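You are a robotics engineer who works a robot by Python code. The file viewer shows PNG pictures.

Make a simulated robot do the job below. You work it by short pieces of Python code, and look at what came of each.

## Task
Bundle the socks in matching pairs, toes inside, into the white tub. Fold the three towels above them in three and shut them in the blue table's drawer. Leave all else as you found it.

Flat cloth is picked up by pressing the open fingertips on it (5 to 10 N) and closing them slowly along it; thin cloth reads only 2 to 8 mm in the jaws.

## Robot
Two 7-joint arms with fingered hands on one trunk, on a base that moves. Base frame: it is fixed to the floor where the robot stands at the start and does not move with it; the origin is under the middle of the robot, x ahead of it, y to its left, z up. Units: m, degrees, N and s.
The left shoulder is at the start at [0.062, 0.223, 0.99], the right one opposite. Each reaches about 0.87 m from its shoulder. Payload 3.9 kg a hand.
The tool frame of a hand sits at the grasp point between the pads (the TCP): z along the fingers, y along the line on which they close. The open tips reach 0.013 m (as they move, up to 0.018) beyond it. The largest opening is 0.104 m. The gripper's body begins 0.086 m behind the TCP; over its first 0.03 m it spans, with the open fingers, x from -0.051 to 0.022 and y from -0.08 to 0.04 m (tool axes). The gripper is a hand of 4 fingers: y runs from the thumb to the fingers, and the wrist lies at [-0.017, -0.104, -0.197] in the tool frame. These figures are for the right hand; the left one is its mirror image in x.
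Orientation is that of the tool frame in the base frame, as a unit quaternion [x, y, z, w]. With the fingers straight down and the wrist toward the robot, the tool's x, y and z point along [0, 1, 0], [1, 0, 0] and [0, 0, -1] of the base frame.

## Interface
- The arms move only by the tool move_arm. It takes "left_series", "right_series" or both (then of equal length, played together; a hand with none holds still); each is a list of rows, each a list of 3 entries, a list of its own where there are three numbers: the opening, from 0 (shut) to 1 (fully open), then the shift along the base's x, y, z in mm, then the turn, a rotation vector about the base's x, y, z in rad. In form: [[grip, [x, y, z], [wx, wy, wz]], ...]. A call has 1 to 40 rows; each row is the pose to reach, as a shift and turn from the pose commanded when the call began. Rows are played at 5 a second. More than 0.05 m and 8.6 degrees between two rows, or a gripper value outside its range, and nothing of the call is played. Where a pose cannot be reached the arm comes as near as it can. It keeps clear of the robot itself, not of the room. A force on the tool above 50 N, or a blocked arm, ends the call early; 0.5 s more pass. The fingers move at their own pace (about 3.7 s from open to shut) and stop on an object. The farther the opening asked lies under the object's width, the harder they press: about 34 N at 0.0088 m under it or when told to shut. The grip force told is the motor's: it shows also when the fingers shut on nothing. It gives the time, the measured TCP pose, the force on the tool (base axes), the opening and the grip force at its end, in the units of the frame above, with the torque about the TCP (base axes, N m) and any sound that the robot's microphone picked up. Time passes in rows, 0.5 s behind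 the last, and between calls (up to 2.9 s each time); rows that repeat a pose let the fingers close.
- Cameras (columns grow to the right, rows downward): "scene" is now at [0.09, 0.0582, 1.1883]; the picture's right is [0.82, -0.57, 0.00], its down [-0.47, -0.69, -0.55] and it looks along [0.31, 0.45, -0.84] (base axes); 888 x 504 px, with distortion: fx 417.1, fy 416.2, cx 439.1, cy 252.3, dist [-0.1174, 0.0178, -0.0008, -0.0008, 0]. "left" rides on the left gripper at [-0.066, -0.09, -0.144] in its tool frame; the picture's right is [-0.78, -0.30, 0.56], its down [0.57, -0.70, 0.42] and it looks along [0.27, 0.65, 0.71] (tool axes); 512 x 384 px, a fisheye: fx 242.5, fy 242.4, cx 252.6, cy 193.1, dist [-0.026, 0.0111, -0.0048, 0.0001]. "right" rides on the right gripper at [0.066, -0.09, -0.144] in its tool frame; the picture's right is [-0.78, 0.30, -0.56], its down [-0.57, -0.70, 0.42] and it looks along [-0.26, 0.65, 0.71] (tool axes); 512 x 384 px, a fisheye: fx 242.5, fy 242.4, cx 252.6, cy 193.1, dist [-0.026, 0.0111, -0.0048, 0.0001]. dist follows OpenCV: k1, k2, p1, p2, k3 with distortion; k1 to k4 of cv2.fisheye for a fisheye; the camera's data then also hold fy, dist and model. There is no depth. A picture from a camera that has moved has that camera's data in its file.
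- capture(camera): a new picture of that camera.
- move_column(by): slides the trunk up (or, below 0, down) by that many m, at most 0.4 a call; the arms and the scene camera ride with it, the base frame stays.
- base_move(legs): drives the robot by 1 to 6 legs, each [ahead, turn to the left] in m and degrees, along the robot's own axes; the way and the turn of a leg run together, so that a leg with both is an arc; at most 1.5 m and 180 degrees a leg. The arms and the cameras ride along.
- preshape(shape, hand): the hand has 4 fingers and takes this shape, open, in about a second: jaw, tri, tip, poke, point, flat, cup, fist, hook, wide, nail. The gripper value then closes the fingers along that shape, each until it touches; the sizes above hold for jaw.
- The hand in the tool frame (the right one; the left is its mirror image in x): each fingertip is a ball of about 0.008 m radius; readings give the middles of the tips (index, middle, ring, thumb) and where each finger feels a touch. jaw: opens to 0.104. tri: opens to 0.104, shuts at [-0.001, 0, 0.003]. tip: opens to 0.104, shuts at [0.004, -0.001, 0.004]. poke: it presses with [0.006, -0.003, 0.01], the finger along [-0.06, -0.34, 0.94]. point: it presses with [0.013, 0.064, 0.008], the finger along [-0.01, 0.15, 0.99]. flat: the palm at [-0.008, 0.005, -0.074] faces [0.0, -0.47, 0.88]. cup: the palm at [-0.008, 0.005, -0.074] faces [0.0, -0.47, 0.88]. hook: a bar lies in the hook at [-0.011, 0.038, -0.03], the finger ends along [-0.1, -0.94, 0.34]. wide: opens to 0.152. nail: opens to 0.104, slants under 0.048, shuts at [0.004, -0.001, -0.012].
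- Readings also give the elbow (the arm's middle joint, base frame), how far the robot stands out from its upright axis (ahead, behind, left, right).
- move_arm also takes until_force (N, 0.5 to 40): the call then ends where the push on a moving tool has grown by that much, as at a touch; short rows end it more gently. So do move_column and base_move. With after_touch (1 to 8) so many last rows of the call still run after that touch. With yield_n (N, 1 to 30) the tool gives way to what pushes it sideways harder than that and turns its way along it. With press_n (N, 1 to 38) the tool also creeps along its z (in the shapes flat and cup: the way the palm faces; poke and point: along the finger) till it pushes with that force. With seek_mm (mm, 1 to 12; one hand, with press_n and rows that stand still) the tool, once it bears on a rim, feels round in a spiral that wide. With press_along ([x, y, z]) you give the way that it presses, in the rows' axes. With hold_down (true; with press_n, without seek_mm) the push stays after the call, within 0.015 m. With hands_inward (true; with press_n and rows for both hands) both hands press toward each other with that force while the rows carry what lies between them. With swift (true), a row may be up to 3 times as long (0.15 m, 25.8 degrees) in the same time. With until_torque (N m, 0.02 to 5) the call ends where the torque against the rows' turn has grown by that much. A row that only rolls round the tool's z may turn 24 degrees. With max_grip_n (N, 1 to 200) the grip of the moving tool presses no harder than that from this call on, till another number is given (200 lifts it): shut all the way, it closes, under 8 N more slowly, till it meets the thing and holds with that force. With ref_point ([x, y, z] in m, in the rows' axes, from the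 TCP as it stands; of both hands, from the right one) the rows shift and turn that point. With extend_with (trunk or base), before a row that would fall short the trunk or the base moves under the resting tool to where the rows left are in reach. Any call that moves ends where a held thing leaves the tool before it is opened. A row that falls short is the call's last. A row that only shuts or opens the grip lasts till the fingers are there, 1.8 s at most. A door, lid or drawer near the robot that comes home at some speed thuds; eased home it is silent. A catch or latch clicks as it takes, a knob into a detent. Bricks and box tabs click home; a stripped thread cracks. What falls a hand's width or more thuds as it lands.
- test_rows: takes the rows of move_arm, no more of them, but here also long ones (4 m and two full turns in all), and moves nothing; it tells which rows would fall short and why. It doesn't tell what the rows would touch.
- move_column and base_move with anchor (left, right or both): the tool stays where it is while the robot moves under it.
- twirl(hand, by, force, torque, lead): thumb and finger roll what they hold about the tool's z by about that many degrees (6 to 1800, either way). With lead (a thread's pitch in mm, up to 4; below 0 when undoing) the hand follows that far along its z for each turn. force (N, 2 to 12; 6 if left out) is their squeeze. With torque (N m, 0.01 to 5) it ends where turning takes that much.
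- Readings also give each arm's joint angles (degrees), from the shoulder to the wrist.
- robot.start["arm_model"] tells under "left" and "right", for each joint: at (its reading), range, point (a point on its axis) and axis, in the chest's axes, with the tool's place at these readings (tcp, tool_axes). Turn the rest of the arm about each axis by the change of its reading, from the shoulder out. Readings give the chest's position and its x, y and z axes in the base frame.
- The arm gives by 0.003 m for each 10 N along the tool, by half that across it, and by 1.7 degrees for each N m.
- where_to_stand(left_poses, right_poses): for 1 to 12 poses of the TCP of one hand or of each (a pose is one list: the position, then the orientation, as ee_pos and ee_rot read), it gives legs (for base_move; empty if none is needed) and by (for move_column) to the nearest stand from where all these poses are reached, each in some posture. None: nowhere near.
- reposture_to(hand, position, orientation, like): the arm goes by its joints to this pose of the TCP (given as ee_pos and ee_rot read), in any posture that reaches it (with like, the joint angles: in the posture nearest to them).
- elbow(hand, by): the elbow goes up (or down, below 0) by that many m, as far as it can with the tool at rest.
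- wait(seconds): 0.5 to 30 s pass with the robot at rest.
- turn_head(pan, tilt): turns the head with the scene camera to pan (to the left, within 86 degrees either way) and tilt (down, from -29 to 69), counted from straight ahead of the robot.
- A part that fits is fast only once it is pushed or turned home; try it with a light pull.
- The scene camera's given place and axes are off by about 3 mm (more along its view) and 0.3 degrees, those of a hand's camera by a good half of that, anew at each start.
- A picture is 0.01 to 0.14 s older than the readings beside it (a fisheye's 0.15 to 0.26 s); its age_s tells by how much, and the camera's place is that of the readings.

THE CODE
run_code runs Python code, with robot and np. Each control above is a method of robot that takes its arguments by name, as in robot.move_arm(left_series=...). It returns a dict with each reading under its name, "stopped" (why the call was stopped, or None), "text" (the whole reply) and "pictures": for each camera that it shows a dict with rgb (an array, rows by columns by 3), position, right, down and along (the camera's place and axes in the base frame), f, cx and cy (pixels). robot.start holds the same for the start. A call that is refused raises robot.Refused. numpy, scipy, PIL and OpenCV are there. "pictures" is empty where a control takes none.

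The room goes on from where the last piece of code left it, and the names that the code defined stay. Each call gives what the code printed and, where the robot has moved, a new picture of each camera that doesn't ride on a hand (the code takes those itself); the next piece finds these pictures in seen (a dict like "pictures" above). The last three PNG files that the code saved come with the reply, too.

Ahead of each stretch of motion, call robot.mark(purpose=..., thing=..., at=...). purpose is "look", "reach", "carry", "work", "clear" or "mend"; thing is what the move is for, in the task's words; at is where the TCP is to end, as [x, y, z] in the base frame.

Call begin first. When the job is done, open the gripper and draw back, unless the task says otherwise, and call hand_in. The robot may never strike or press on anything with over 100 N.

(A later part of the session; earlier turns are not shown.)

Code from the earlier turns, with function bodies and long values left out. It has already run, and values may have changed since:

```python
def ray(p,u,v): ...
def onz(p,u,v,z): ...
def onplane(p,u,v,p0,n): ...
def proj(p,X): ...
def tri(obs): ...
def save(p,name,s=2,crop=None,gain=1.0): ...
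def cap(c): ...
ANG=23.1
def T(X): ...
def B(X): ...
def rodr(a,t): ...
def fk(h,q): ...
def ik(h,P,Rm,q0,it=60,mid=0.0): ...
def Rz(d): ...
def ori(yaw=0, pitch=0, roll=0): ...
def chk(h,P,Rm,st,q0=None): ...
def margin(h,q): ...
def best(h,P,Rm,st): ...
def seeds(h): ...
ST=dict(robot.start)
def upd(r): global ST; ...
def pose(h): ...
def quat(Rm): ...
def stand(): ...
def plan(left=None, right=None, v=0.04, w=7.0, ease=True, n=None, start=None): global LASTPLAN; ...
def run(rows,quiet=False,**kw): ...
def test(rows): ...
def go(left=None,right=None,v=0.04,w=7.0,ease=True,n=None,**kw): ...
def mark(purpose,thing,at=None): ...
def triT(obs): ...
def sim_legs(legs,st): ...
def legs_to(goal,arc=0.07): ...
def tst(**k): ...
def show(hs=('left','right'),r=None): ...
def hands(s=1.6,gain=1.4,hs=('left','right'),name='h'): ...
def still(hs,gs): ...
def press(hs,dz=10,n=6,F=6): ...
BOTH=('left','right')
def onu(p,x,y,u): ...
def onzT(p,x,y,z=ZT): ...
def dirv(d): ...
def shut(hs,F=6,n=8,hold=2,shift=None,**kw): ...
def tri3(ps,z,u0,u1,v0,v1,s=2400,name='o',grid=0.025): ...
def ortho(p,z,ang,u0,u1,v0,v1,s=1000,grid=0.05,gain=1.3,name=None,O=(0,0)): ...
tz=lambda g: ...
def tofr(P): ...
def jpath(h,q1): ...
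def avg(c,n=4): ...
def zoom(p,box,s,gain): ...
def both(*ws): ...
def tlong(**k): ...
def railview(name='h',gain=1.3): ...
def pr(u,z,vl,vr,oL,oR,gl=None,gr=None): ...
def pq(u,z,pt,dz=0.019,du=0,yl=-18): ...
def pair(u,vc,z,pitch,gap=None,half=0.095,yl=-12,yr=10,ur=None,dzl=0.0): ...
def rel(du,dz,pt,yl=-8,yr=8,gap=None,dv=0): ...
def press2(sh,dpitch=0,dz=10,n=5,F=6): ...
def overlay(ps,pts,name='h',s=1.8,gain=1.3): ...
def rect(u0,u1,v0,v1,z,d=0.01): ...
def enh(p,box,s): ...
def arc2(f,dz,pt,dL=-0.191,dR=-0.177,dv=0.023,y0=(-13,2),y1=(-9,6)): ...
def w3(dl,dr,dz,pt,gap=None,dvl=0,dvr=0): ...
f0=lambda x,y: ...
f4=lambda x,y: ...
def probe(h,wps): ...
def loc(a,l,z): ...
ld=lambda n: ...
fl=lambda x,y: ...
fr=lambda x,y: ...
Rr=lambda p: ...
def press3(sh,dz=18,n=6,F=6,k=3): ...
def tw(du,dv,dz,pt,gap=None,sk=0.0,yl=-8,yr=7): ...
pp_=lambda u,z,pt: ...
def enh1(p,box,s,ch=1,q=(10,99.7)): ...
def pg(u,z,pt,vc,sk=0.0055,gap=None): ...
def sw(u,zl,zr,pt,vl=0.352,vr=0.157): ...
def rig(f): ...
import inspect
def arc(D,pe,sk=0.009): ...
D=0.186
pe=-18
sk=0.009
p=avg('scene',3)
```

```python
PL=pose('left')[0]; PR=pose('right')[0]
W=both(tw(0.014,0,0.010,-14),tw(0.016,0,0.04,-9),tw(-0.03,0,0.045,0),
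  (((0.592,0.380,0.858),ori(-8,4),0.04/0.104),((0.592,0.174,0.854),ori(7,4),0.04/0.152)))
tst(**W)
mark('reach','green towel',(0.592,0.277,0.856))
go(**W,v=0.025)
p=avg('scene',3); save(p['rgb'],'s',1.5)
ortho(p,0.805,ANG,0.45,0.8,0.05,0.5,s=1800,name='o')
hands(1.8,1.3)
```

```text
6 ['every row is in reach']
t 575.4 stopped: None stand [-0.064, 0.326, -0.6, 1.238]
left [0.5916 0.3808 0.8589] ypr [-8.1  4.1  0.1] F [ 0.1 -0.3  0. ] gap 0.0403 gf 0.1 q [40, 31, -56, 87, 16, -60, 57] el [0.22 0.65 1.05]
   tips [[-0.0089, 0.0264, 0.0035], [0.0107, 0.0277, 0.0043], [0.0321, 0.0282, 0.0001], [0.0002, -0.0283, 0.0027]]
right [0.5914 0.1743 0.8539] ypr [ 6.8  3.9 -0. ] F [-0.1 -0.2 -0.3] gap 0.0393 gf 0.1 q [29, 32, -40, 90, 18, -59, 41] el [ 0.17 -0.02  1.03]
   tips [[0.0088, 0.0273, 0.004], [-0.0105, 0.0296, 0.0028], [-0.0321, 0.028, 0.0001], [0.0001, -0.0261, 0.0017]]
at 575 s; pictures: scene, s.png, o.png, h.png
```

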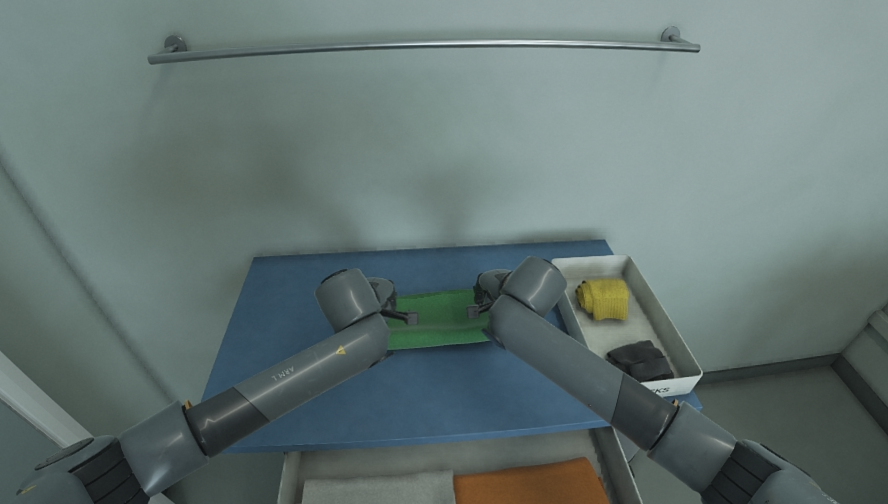

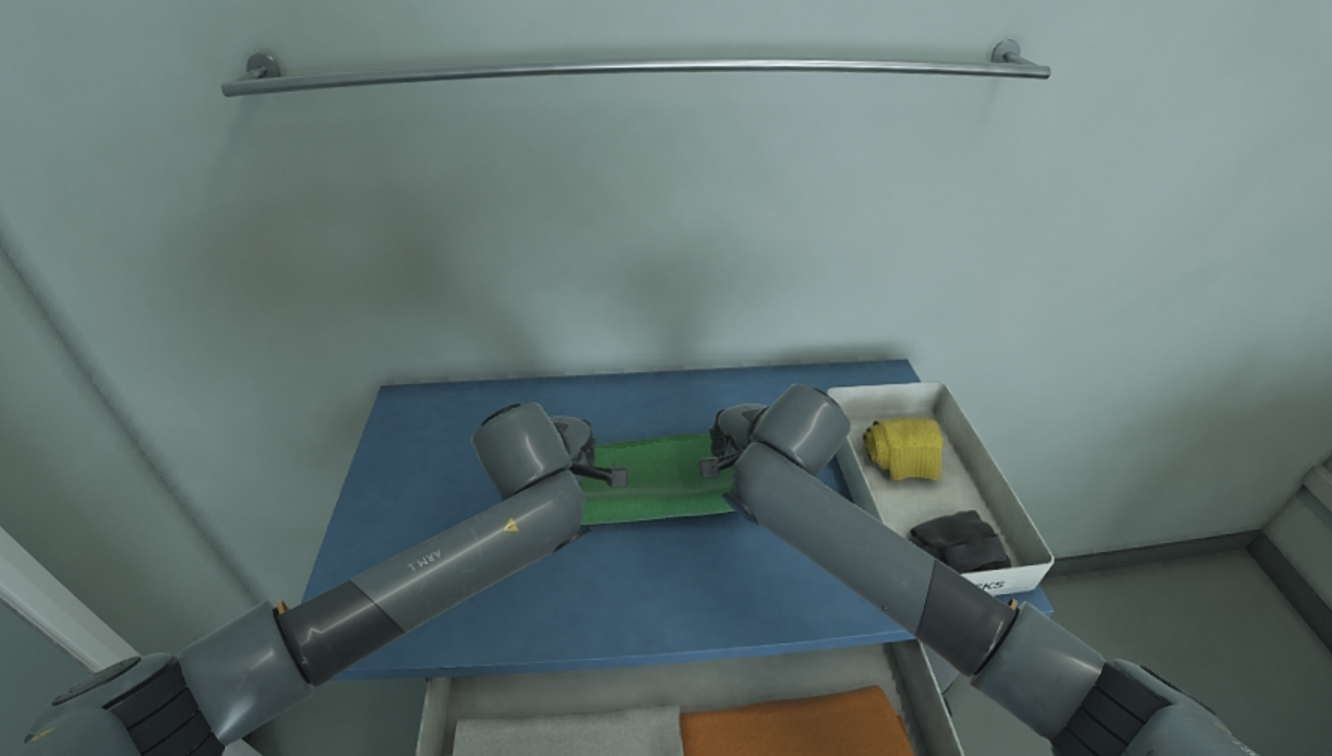

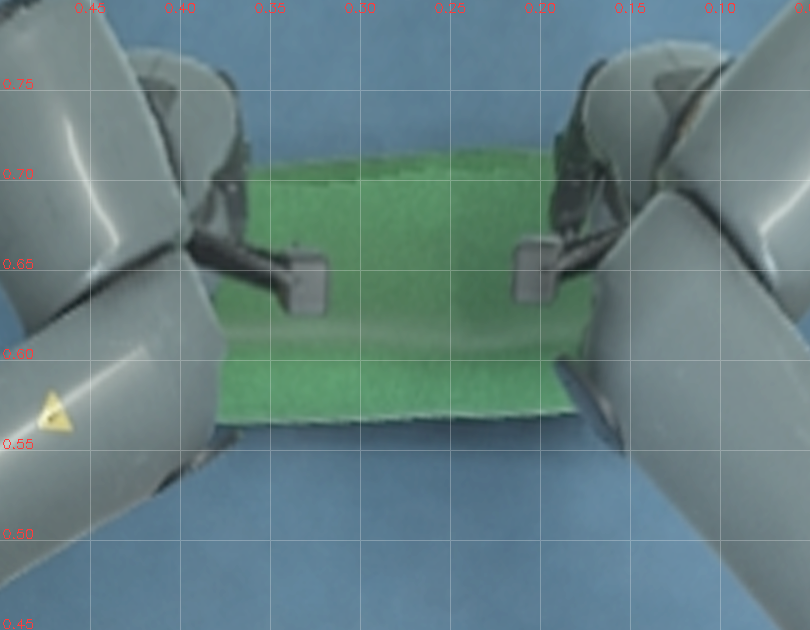

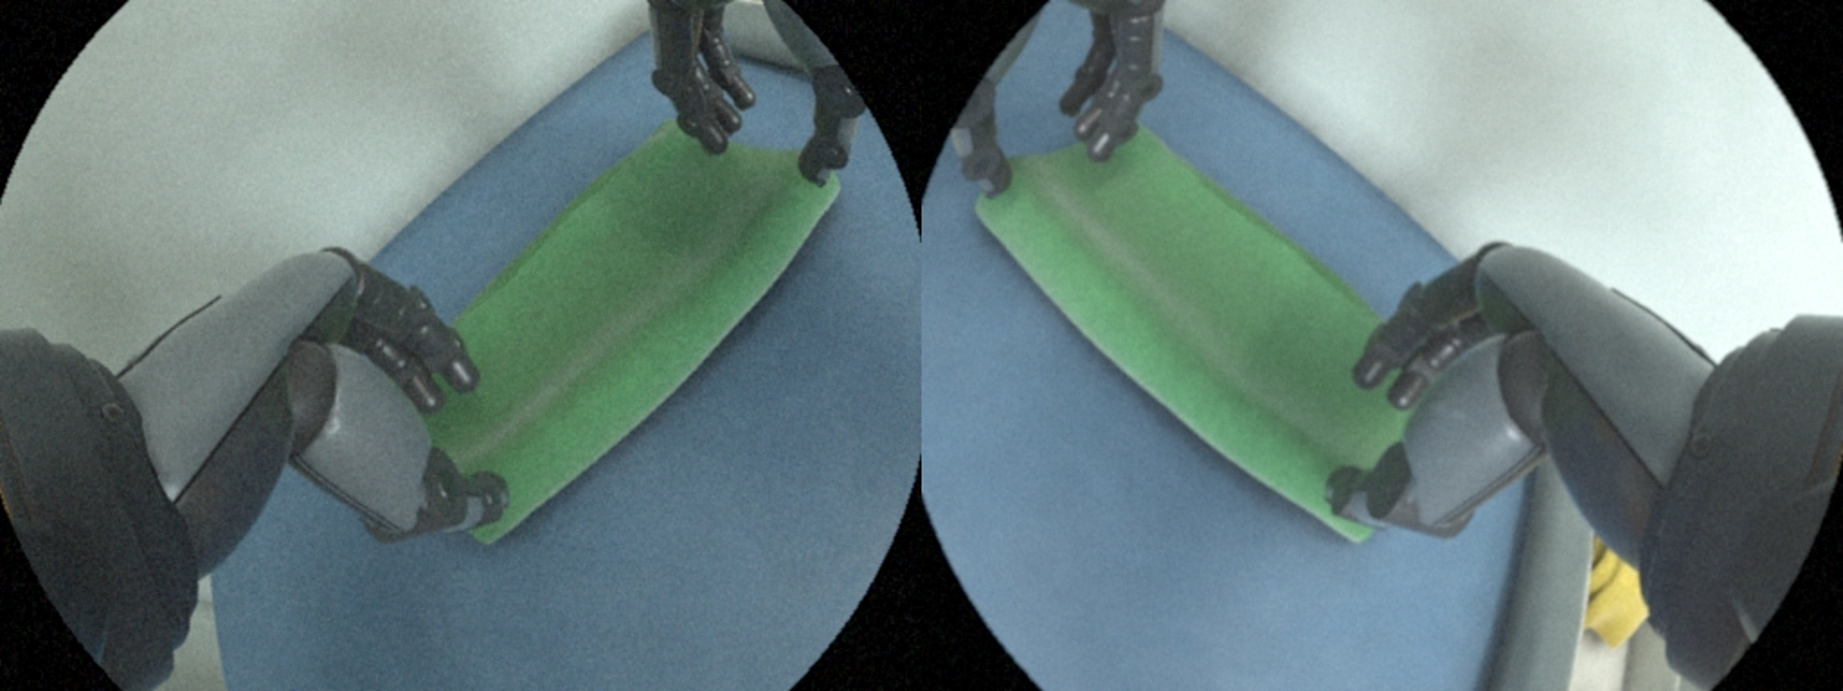

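```python
mark('reach','green towel',(0.591,0.277,0.816))
press3({'left':[-0.002,0,0],'right':[-0.001,0,0]},dz=36,n=7,k=4)
hands(1.8,1.3)
```

```text
t 577.3 stopped: None stand [-0.064, 0.326, -0.6, 1.238]
left [0.5895 0.38   0.8195] ypr [-8.   4.9  0.3] F [-0.3  1.3  8.5] gap 0.0393 gf 0.0 q [38, 28, -57, 81, 12, -54, 58] el [0.21 0.64 1.04]
   tips [[-0.0089, 0.0264, 0.0035], [0.0107, 0.0277, 0.0043], [0.0319, 0.0277, 0.0013], [0.0002, -0.0283, 0.0027]]
right [0.591  0.1743 0.8153] ypr [ 6.8  4.4 -0.1] F [-0.2 -1.1  7.5] gap 0.0411 gf 0.1 q [28, 29, -42, 84, 14, -52, 42] el [ 0.16 -0.01  1.02]
   tips [[0.009, 0.0278, 0.0047], [-0.0102, 0.0276, 0.0046], [-0.0321, 0.028, 0.0001], [-0.0002, -0.0294, 0.0026]]
  | left_mean force: [-0.39, 1.1, 8.57]
  | right_mean force: [0.33, -1.02, 8.41]
at 577 s; pictures: scene, h.png
```

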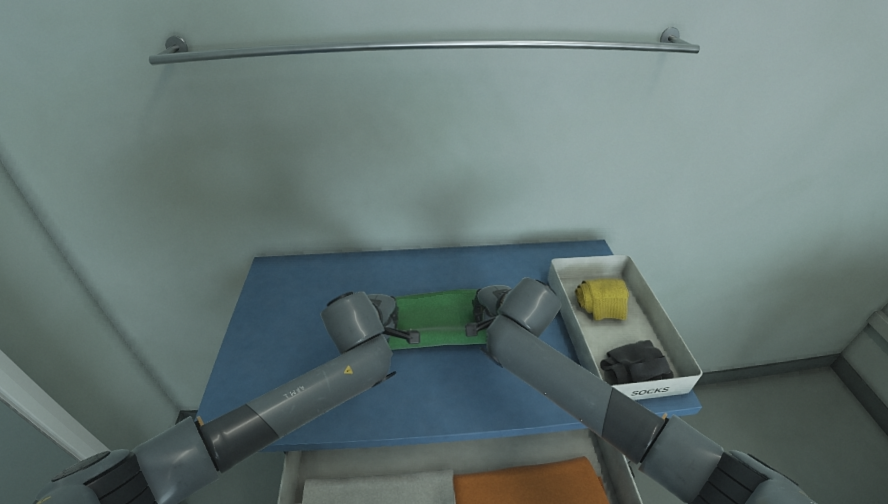

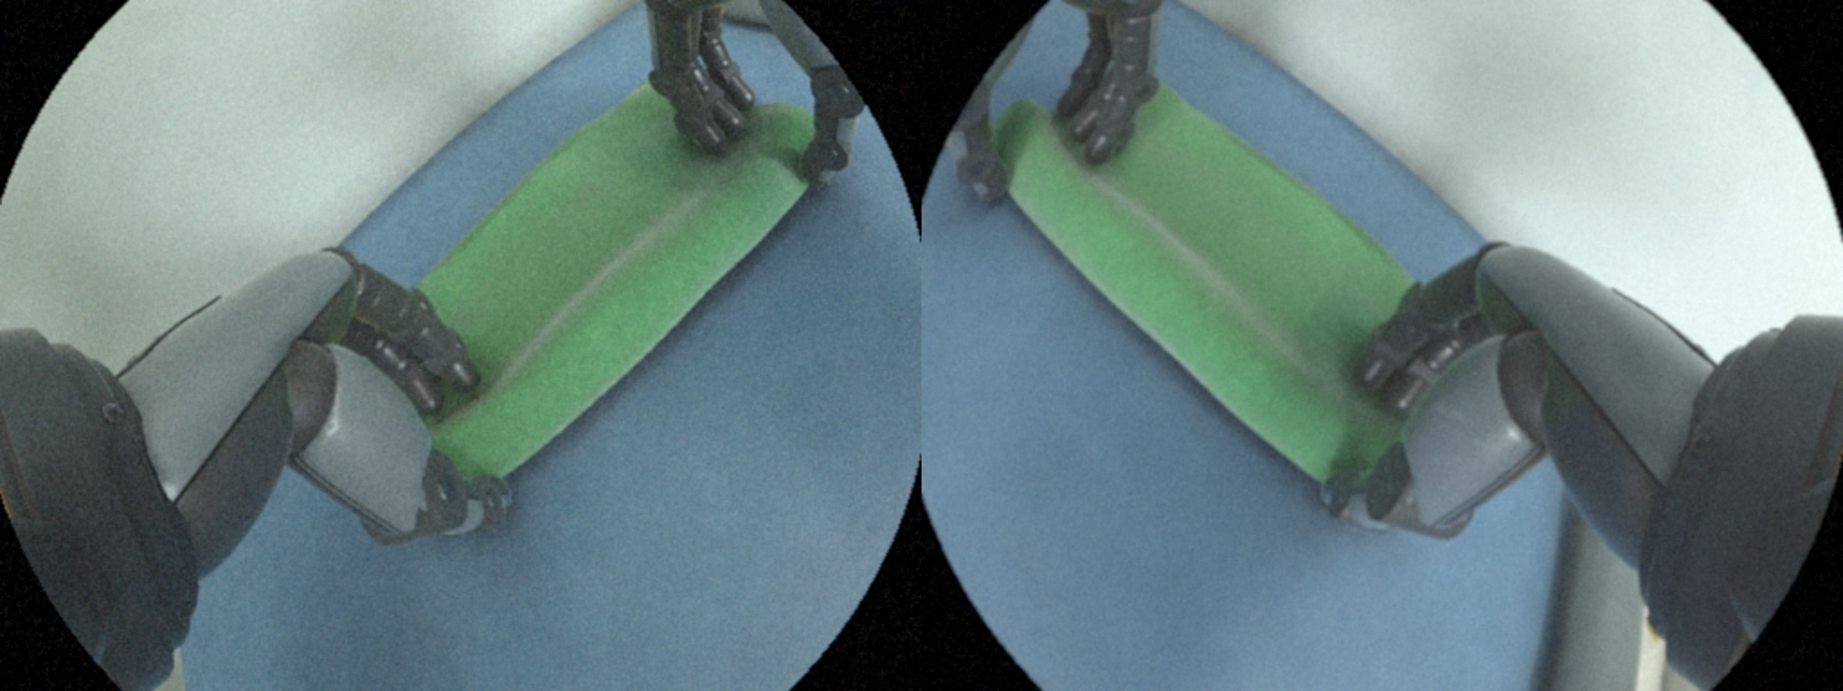

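```python
shut(BOTH,6,n=7,shift=[0.003,0,0],max_grip_n=17)
p=avg('scene',3)
ortho(p,0.805,ANG,0.45,0.8,0.05,0.5,s=1800,name='o')
hands(1.8,1.3)
```

```text
t 579.8 stopped: None stand [-0.064, 0.326, -0.6, 1.238]
left [0.5926 0.3785 0.8209] ypr [-8.2  4.5 -0. ] F [ 0.6 -2.3  5.6] gap 0.0169 gf 17.2 q [38, 28, -57, 81, 13, -54, 58] el [0.21 0.64 1.04]
   tips [[-0.0077, 0.0146, 0.0044], [0.011, 0.016, 0.0028], [0.0299, 0.0124, 0.0012], [-0.0023, -0.0095, 0.0009]]
right [0.594  0.1756 0.8171] ypr [6.8 4.2 0. ] F [0.4 2.4 7. ] gap 0.0151 gf 17.2 q [28, 29, -42, 83, 15, -53, 41] el [ 0.17 -0.01  1.02]
   tips [[0.0084, 0.0149, 0.0044], [-0.0106, 0.0156, 0.0036], [-0.0296, 0.0111, 0.0004], [0.0015, -0.0101, 0.001]]
  | left_mean force: [1.1, -1.92, 6.06]
  | right_mean force: [-0.63, 2.14, 6.56]
at 580 s; pictures: scene, o.png, h.png
```

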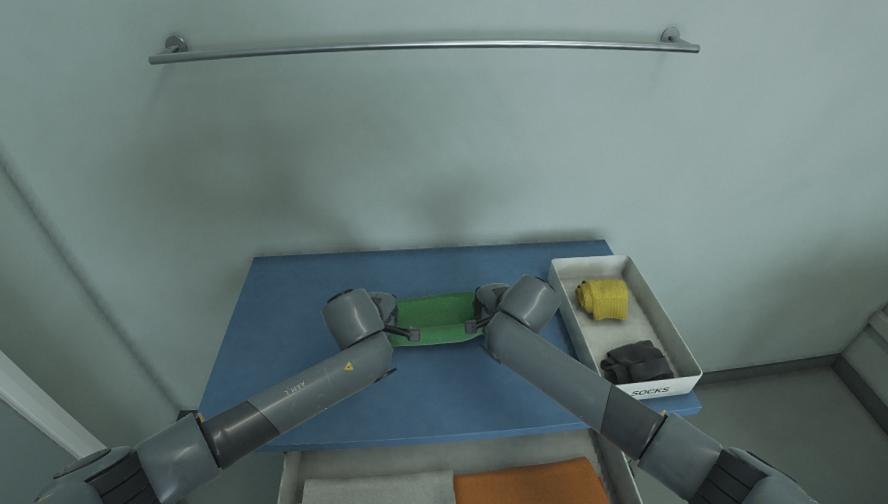

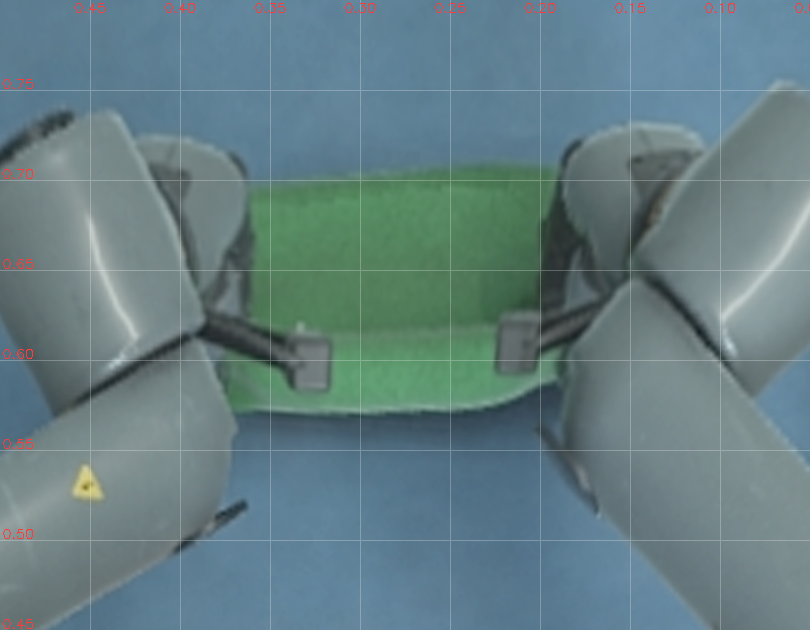

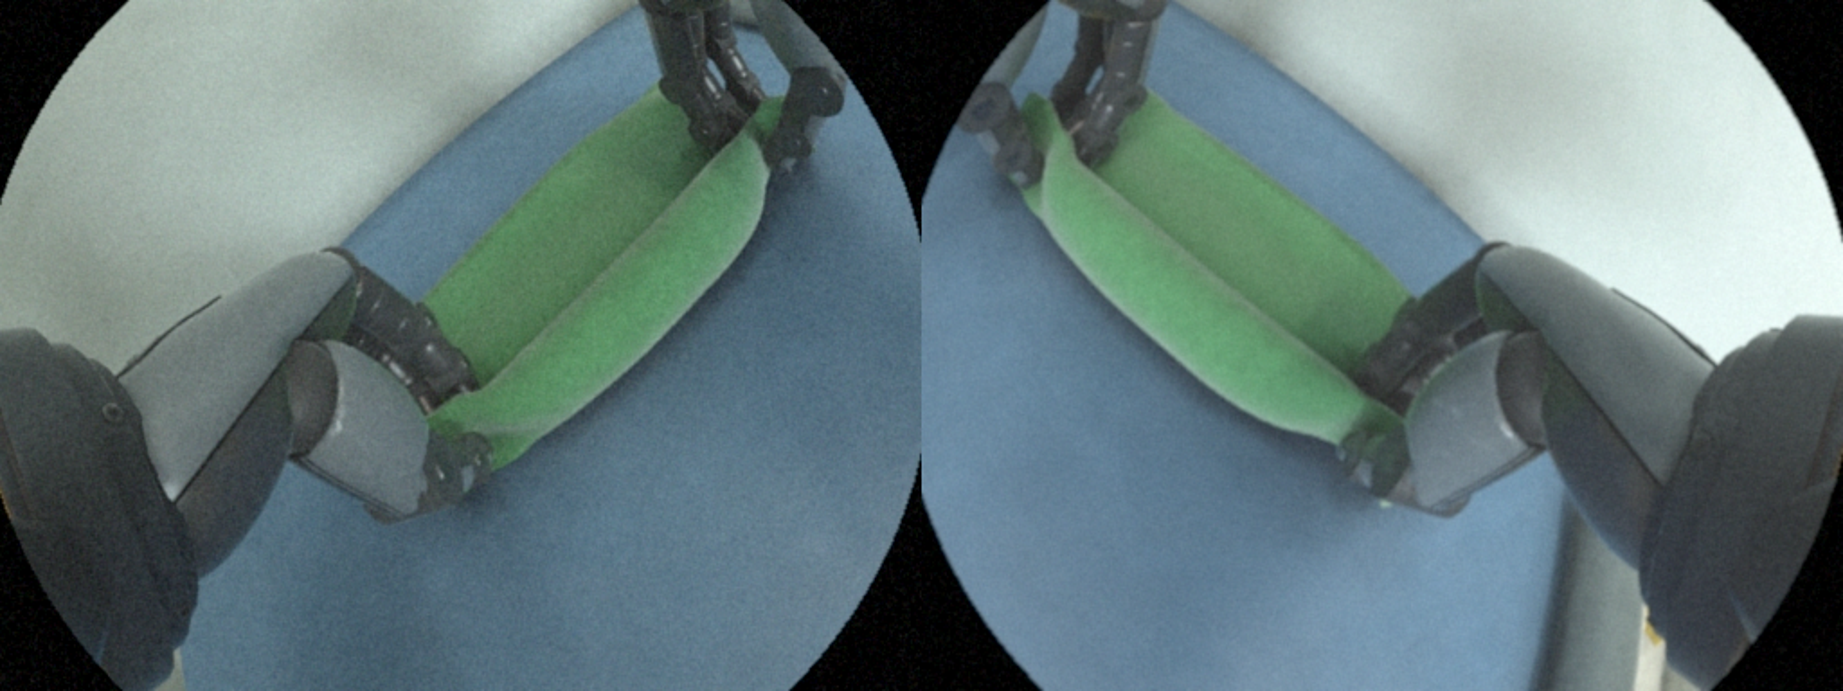

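```python
def pp(u,z,pt,half=0.1005,vc=0.277,gap=None,yl=-8,yr=7):
    return ((u+0.003,vc+half,z+0.004),ori(yl,pt),None if gap is None else gap/0.104),((u-0.002,vc-half,z),ori(yr,pt),None if gap is None else gap/0.152)
W=both(pp(0.575,0.827,4),pp(0.45,0.828,4),pp(0.34,0.824,4),pp(0.30,0.782,4),pp(0.272,0.742,4),pp(0.252,0.724,4))
tst(**W)
```

```text
11 ['every row is in reach']
at 580 s; pictures: scene
```

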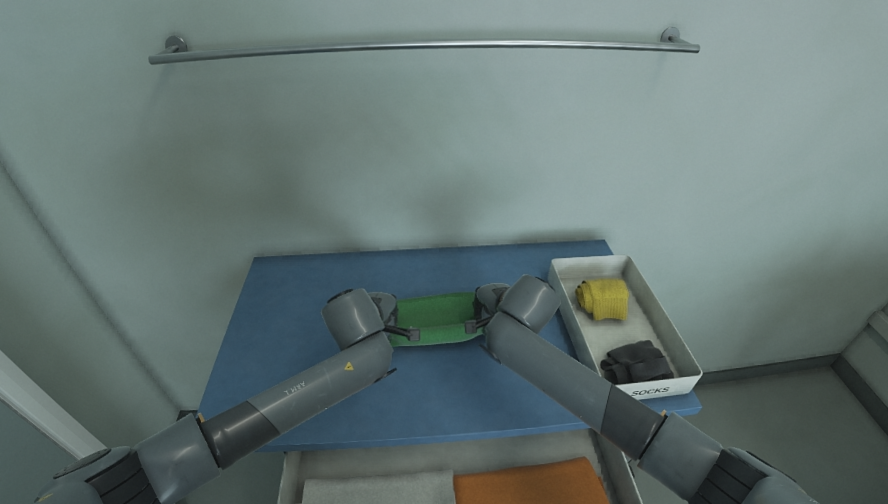

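```python
mark('carry','green towel',(0.252,0.277,0.726))
go(**W,v=0.022)
p=avg('scene',3); save(p['rgb'],'s',1.5)
hands(1.8,1.3)
```

```text
t 584.4 stopped: None stand [-0.064, 0.326, -0.6, 1.238]
left [0.2542 0.3786 0.7237] ypr [-7.9  3.9 -0. ] F [ 0.2 -3.7  0. ] gap 0.0104 gf 16.9 q [-2, 41, -74, 113, -34, -62, 84] el [0.01 0.72 1.  ]
   tips [[-0.008, 0.0135, 0.0037], [0.0112, 0.0129, 0.0036], [0.0295, 0.0083, 0.0004], [-0.0023, -0.0095, 0.0009]]
right [0.2482 0.1758 0.7199] ypr [7.2 3.6 0.1] F [0.7 3.1 0.6] gap 0.0099 gf 16.6 q [-28, 40, -47, 117, -33, -42, 64] el [-0.12 -0.06  1.03]
   tips [[0.0087, 0.0135, 0.0046], [-0.0114, 0.0141, 0.0053], [-0.0308, 0.0082, -0.0002], [0.0006, -0.0105, 0.0022]]
at 584 s; pictures: scene, s.png, h.png
```

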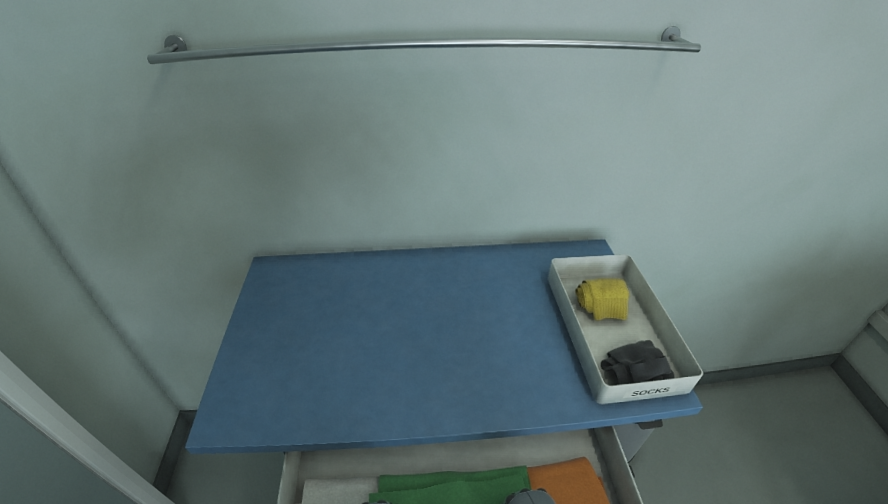

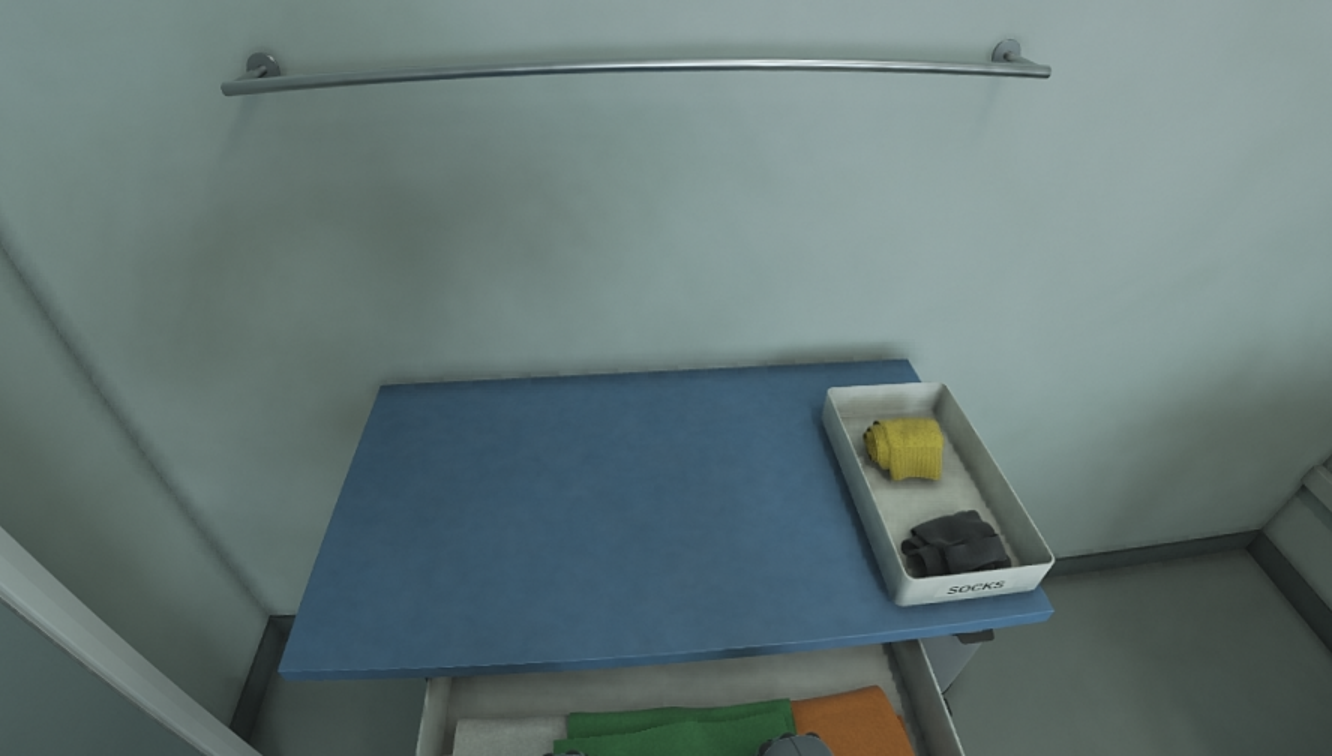

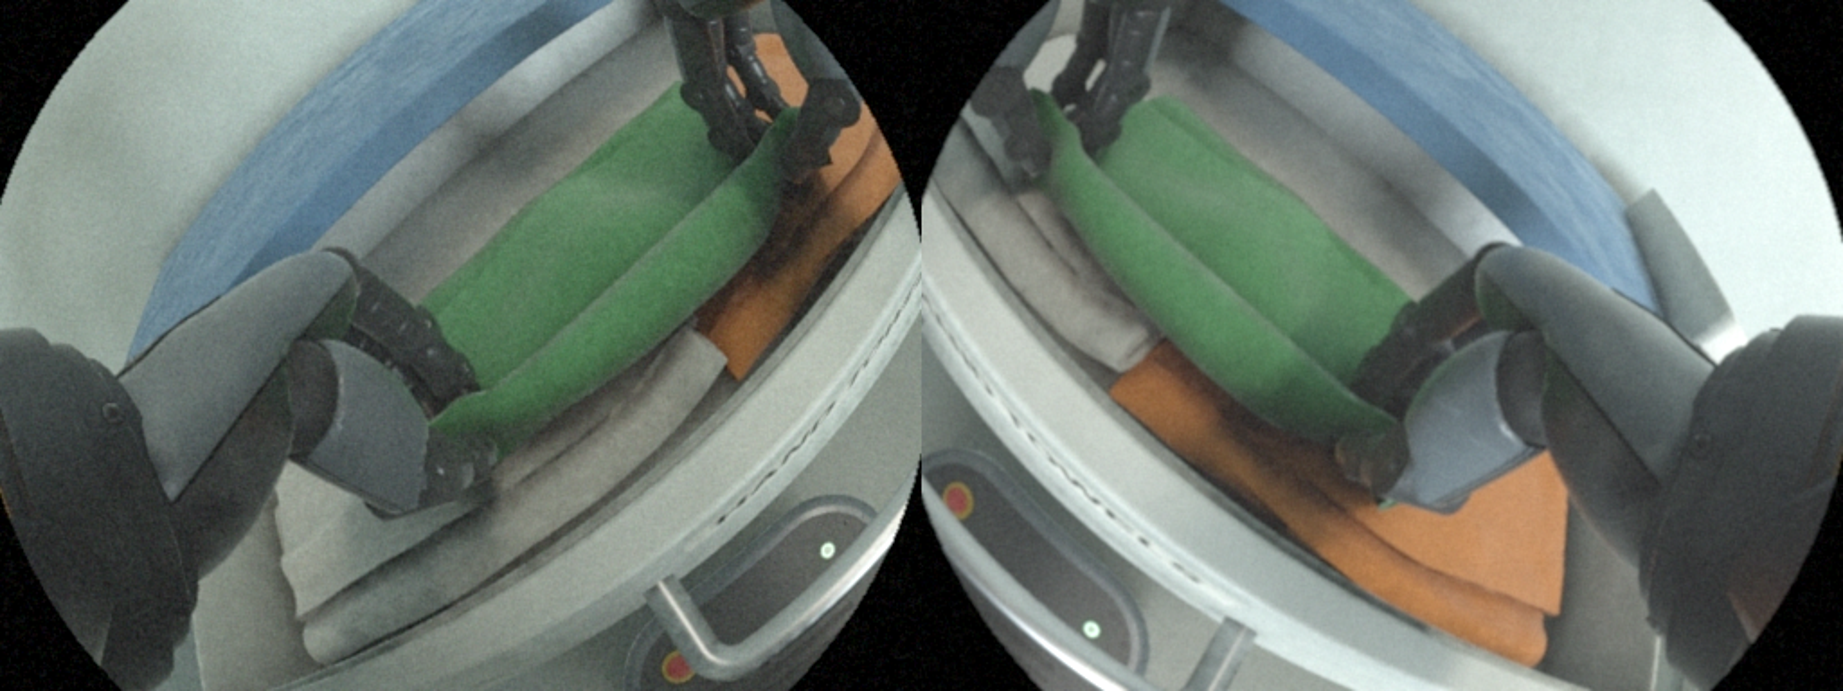

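```python
mark('clear','green towel',(0.247,0.277,0.726))
go(**both(pp(0.247,0.723,4,half=0.099,gap=0.044)),n=5,ease=False)
hands(1.8,1.3)
WL=[((0.246,0.38,0.765),ori(-8,5),0.044/0.104),((0.246,0.42,0.82),ori(-8,8),0.5),((0.25,0.50,0.86),ori(-8,12),0.6),((0.25,0.56,0.88),ori(-8,15),0.7)]
WR=[((0.241,0.18,0.762),ori(7,5),0.044/0.152),((0.215,0.20,0.80),ori(5,8),0.036/0.152),((0.16,0.24,0.805),ori(2,12),0.03/0.152),((0.115,0.262,0.79),ori(0,14),0.027/0.152)]
tst(left=WL,right=WR)
```

```text
t 585.9 stopped: None stand [-0.064, 0.326, -0.6, 1.238]
left [0.2506 0.3766 0.7265] ypr [-7.7  3.9  0.1] F [-0.1 -0.2 -0.3] gap 0.0403 gf 0.2 q [-3, 41, -74, 114, -34, -63, 84] el [0.01 0.72 1.  ]
   tips [[-0.0089, 0.0286, 0.0039], [0.0108, 0.0291, 0.0039], [0.0319, 0.0306, 0.0011], [0.0006, -0.0308, 0.0033]]
right [0.2464 0.1772 0.7219] ypr [ 6.7  4.  -0.1] F [-0.  -0.1  0.1] gap 0.0421 gf 0.0 q [-28, 40, -46, 117, -35, -42, 64] el [-0.12 -0.06  1.03]
   tips [[0.0094, 0.0292, 0.0043], [-0.0105, 0.03, 0.0037], [-0.0318, 0.0294, 0.0001], [0.0005, -0.0312, 0.0028]]
8 ['every row is in reach']
at 586 s; pictures: scene, h.png
```

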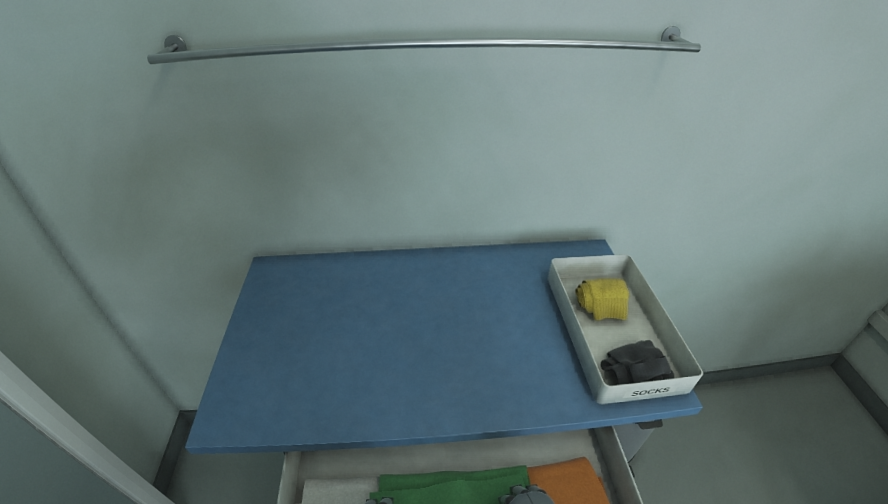

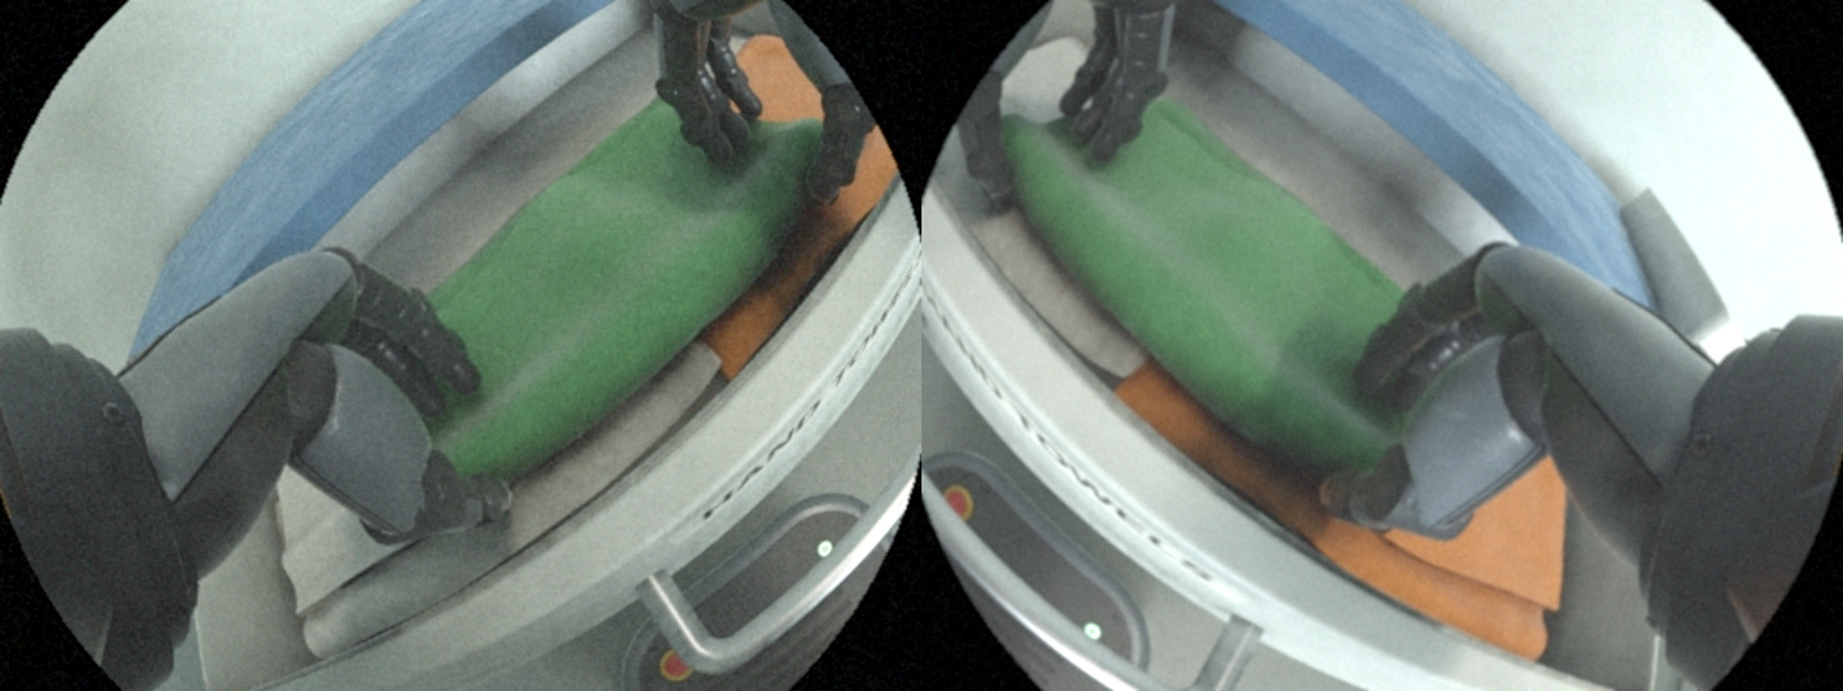

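```python
p=cap('scene')
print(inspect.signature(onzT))
for px in [(181,411),(157,485)]:
    print(onzT(p,px,0.08))
for px in [(0,385),(176,503)]:
    print([np.round(onzT(p,px,z),2) for z in (0.0,0.5,0.8,1.0)])
print(T(p['position']))
print([l for l in ST['text'].split('\n') if 'stands out' in l])
```

```text
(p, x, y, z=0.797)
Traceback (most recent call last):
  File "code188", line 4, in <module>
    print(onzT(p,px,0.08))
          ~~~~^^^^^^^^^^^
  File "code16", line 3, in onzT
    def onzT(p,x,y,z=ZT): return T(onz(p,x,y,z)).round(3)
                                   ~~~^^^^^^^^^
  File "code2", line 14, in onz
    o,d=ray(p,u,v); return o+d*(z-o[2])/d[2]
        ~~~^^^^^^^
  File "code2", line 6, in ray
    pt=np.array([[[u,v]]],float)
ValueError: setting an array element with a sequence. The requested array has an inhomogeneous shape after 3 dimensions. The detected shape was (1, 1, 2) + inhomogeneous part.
at 586 s; pictures: none, as the robot has not moved
```

```python
for px in [(181,411),(157,485)]:
    print(onzT(p,*px,0.08))
for px in [(0,385),(176,503)]:
    print([np.round(onzT(p,*px,z),2) for z in (0.0,0.5,0.8,1.0)])
print(T(p['position']))
print([l for l in ST['text'].split('\n') if 'stands out' in l])
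```

```text
[0.871 1.212 0.08 ]
[0.597 1.202 0.08 ]
[array([1.05, 2.17, 0.  ]), array([0.71, 1.54, 0.5 ]), array([0.51, 1.16, 0.8 ]), array([0.38, 0.9 , 1.  ])]
[array([0.57, 1.16, 0.  ]), array([0.4 , 0.87, 0.5 ]), array([0.3, 0.7, 0.8]), array([0.23, 0.58, 1.  ])]
[0.07004079 0.31943198 1.4603    ]
['stands out: [0.38, 0.24, 0.46, 0.46]']
at 586 s; pictures: none, as the robot has not moved
```

```python
mark('reach','drawer handle',(0.115,0.262,0.79))
go(left=WL,right=WR,v=0.035)
p=avg('scene',3); save(p['rgb'],'s',1.5)
ps=hands(1.8,1.3)
```

```text
t 588.6 stopped: None stand [-0.064, 0.326, -0.6, 1.238]
left [0.2507 0.5603 0.8799] ypr [-8.4 15.  -0. ] F [ 0.1 -0.1  0. ] gap 0.0749 gf 0.0 q [-24, 100, -49, 142, -50, -47, 121] el [-0.    0.84  1.27]
   tips [[-0.0116, 0.0436, 0.0044], [0.0114, 0.0444, 0.0043], [0.033, 0.0441, 0.0013], [0.0007, -0.0456, 0.0029]]
right [0.1149 0.262  0.7902] ypr [ 0.4 14.   0.1] F [-0.1 -0.3 -0.2] gap 0.0283 gf 0.0 q [-44, 39, -64, 121, -81, -55, 93] el [-0.2  -0.03  1.07]
   tips [[0.0091, 0.0222, 0.0048], [-0.0111, 0.0219, 0.0042], [-0.0312, 0.0214, 0.0008], [-0.0002, -0.0227, 0.0016]]
at 589 s; pictures: scene, s.png, h.png
```

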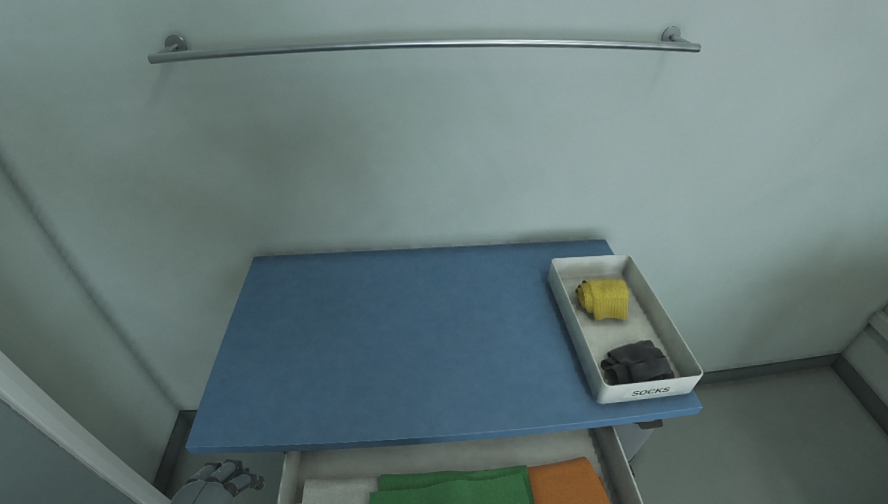

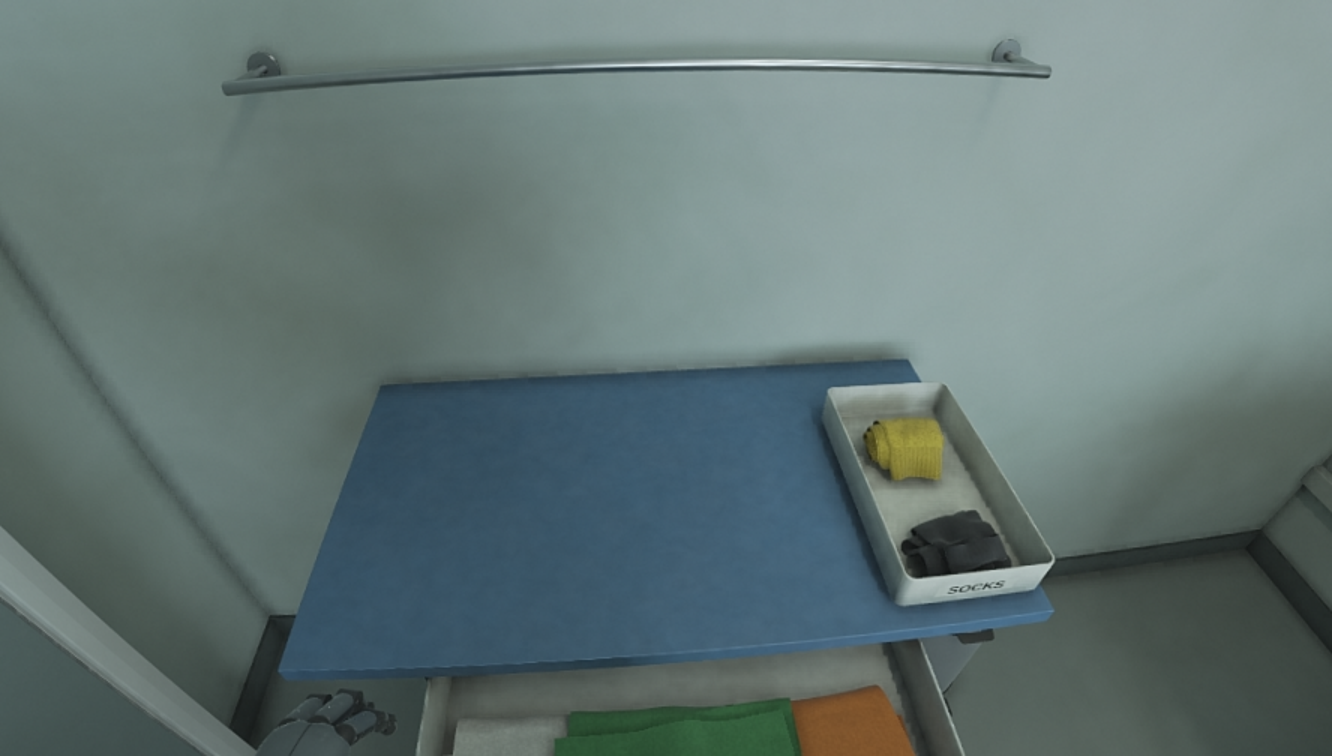

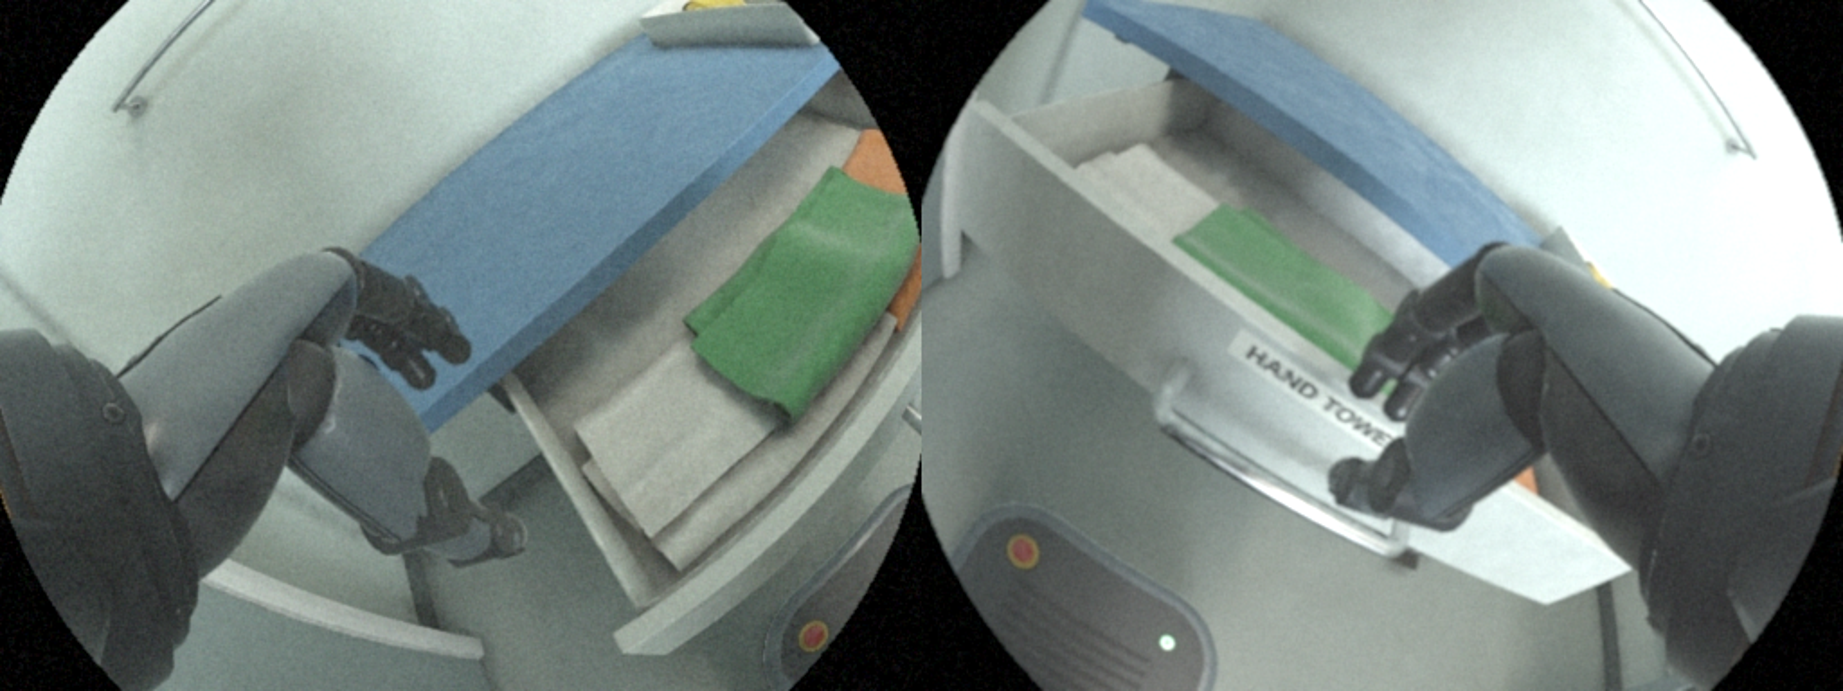

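```python
mark('look','drawer')
upd(robot.turn_head(pan=-4,tilt=58))
p=avg('scene',4); save(p['rgb'],'s',1.5)
ortho(p,0.71,ANG,0.08,0.45,-0.05,0.6,s=1800,name='o')
pl=avg('left',5)
im=pl['rgb'][60:350,280:512]
save(im,'h',3.5,gain=1.3)
```

```text
at 590 s; pictures: scene, s.png, o.png, h.png
```

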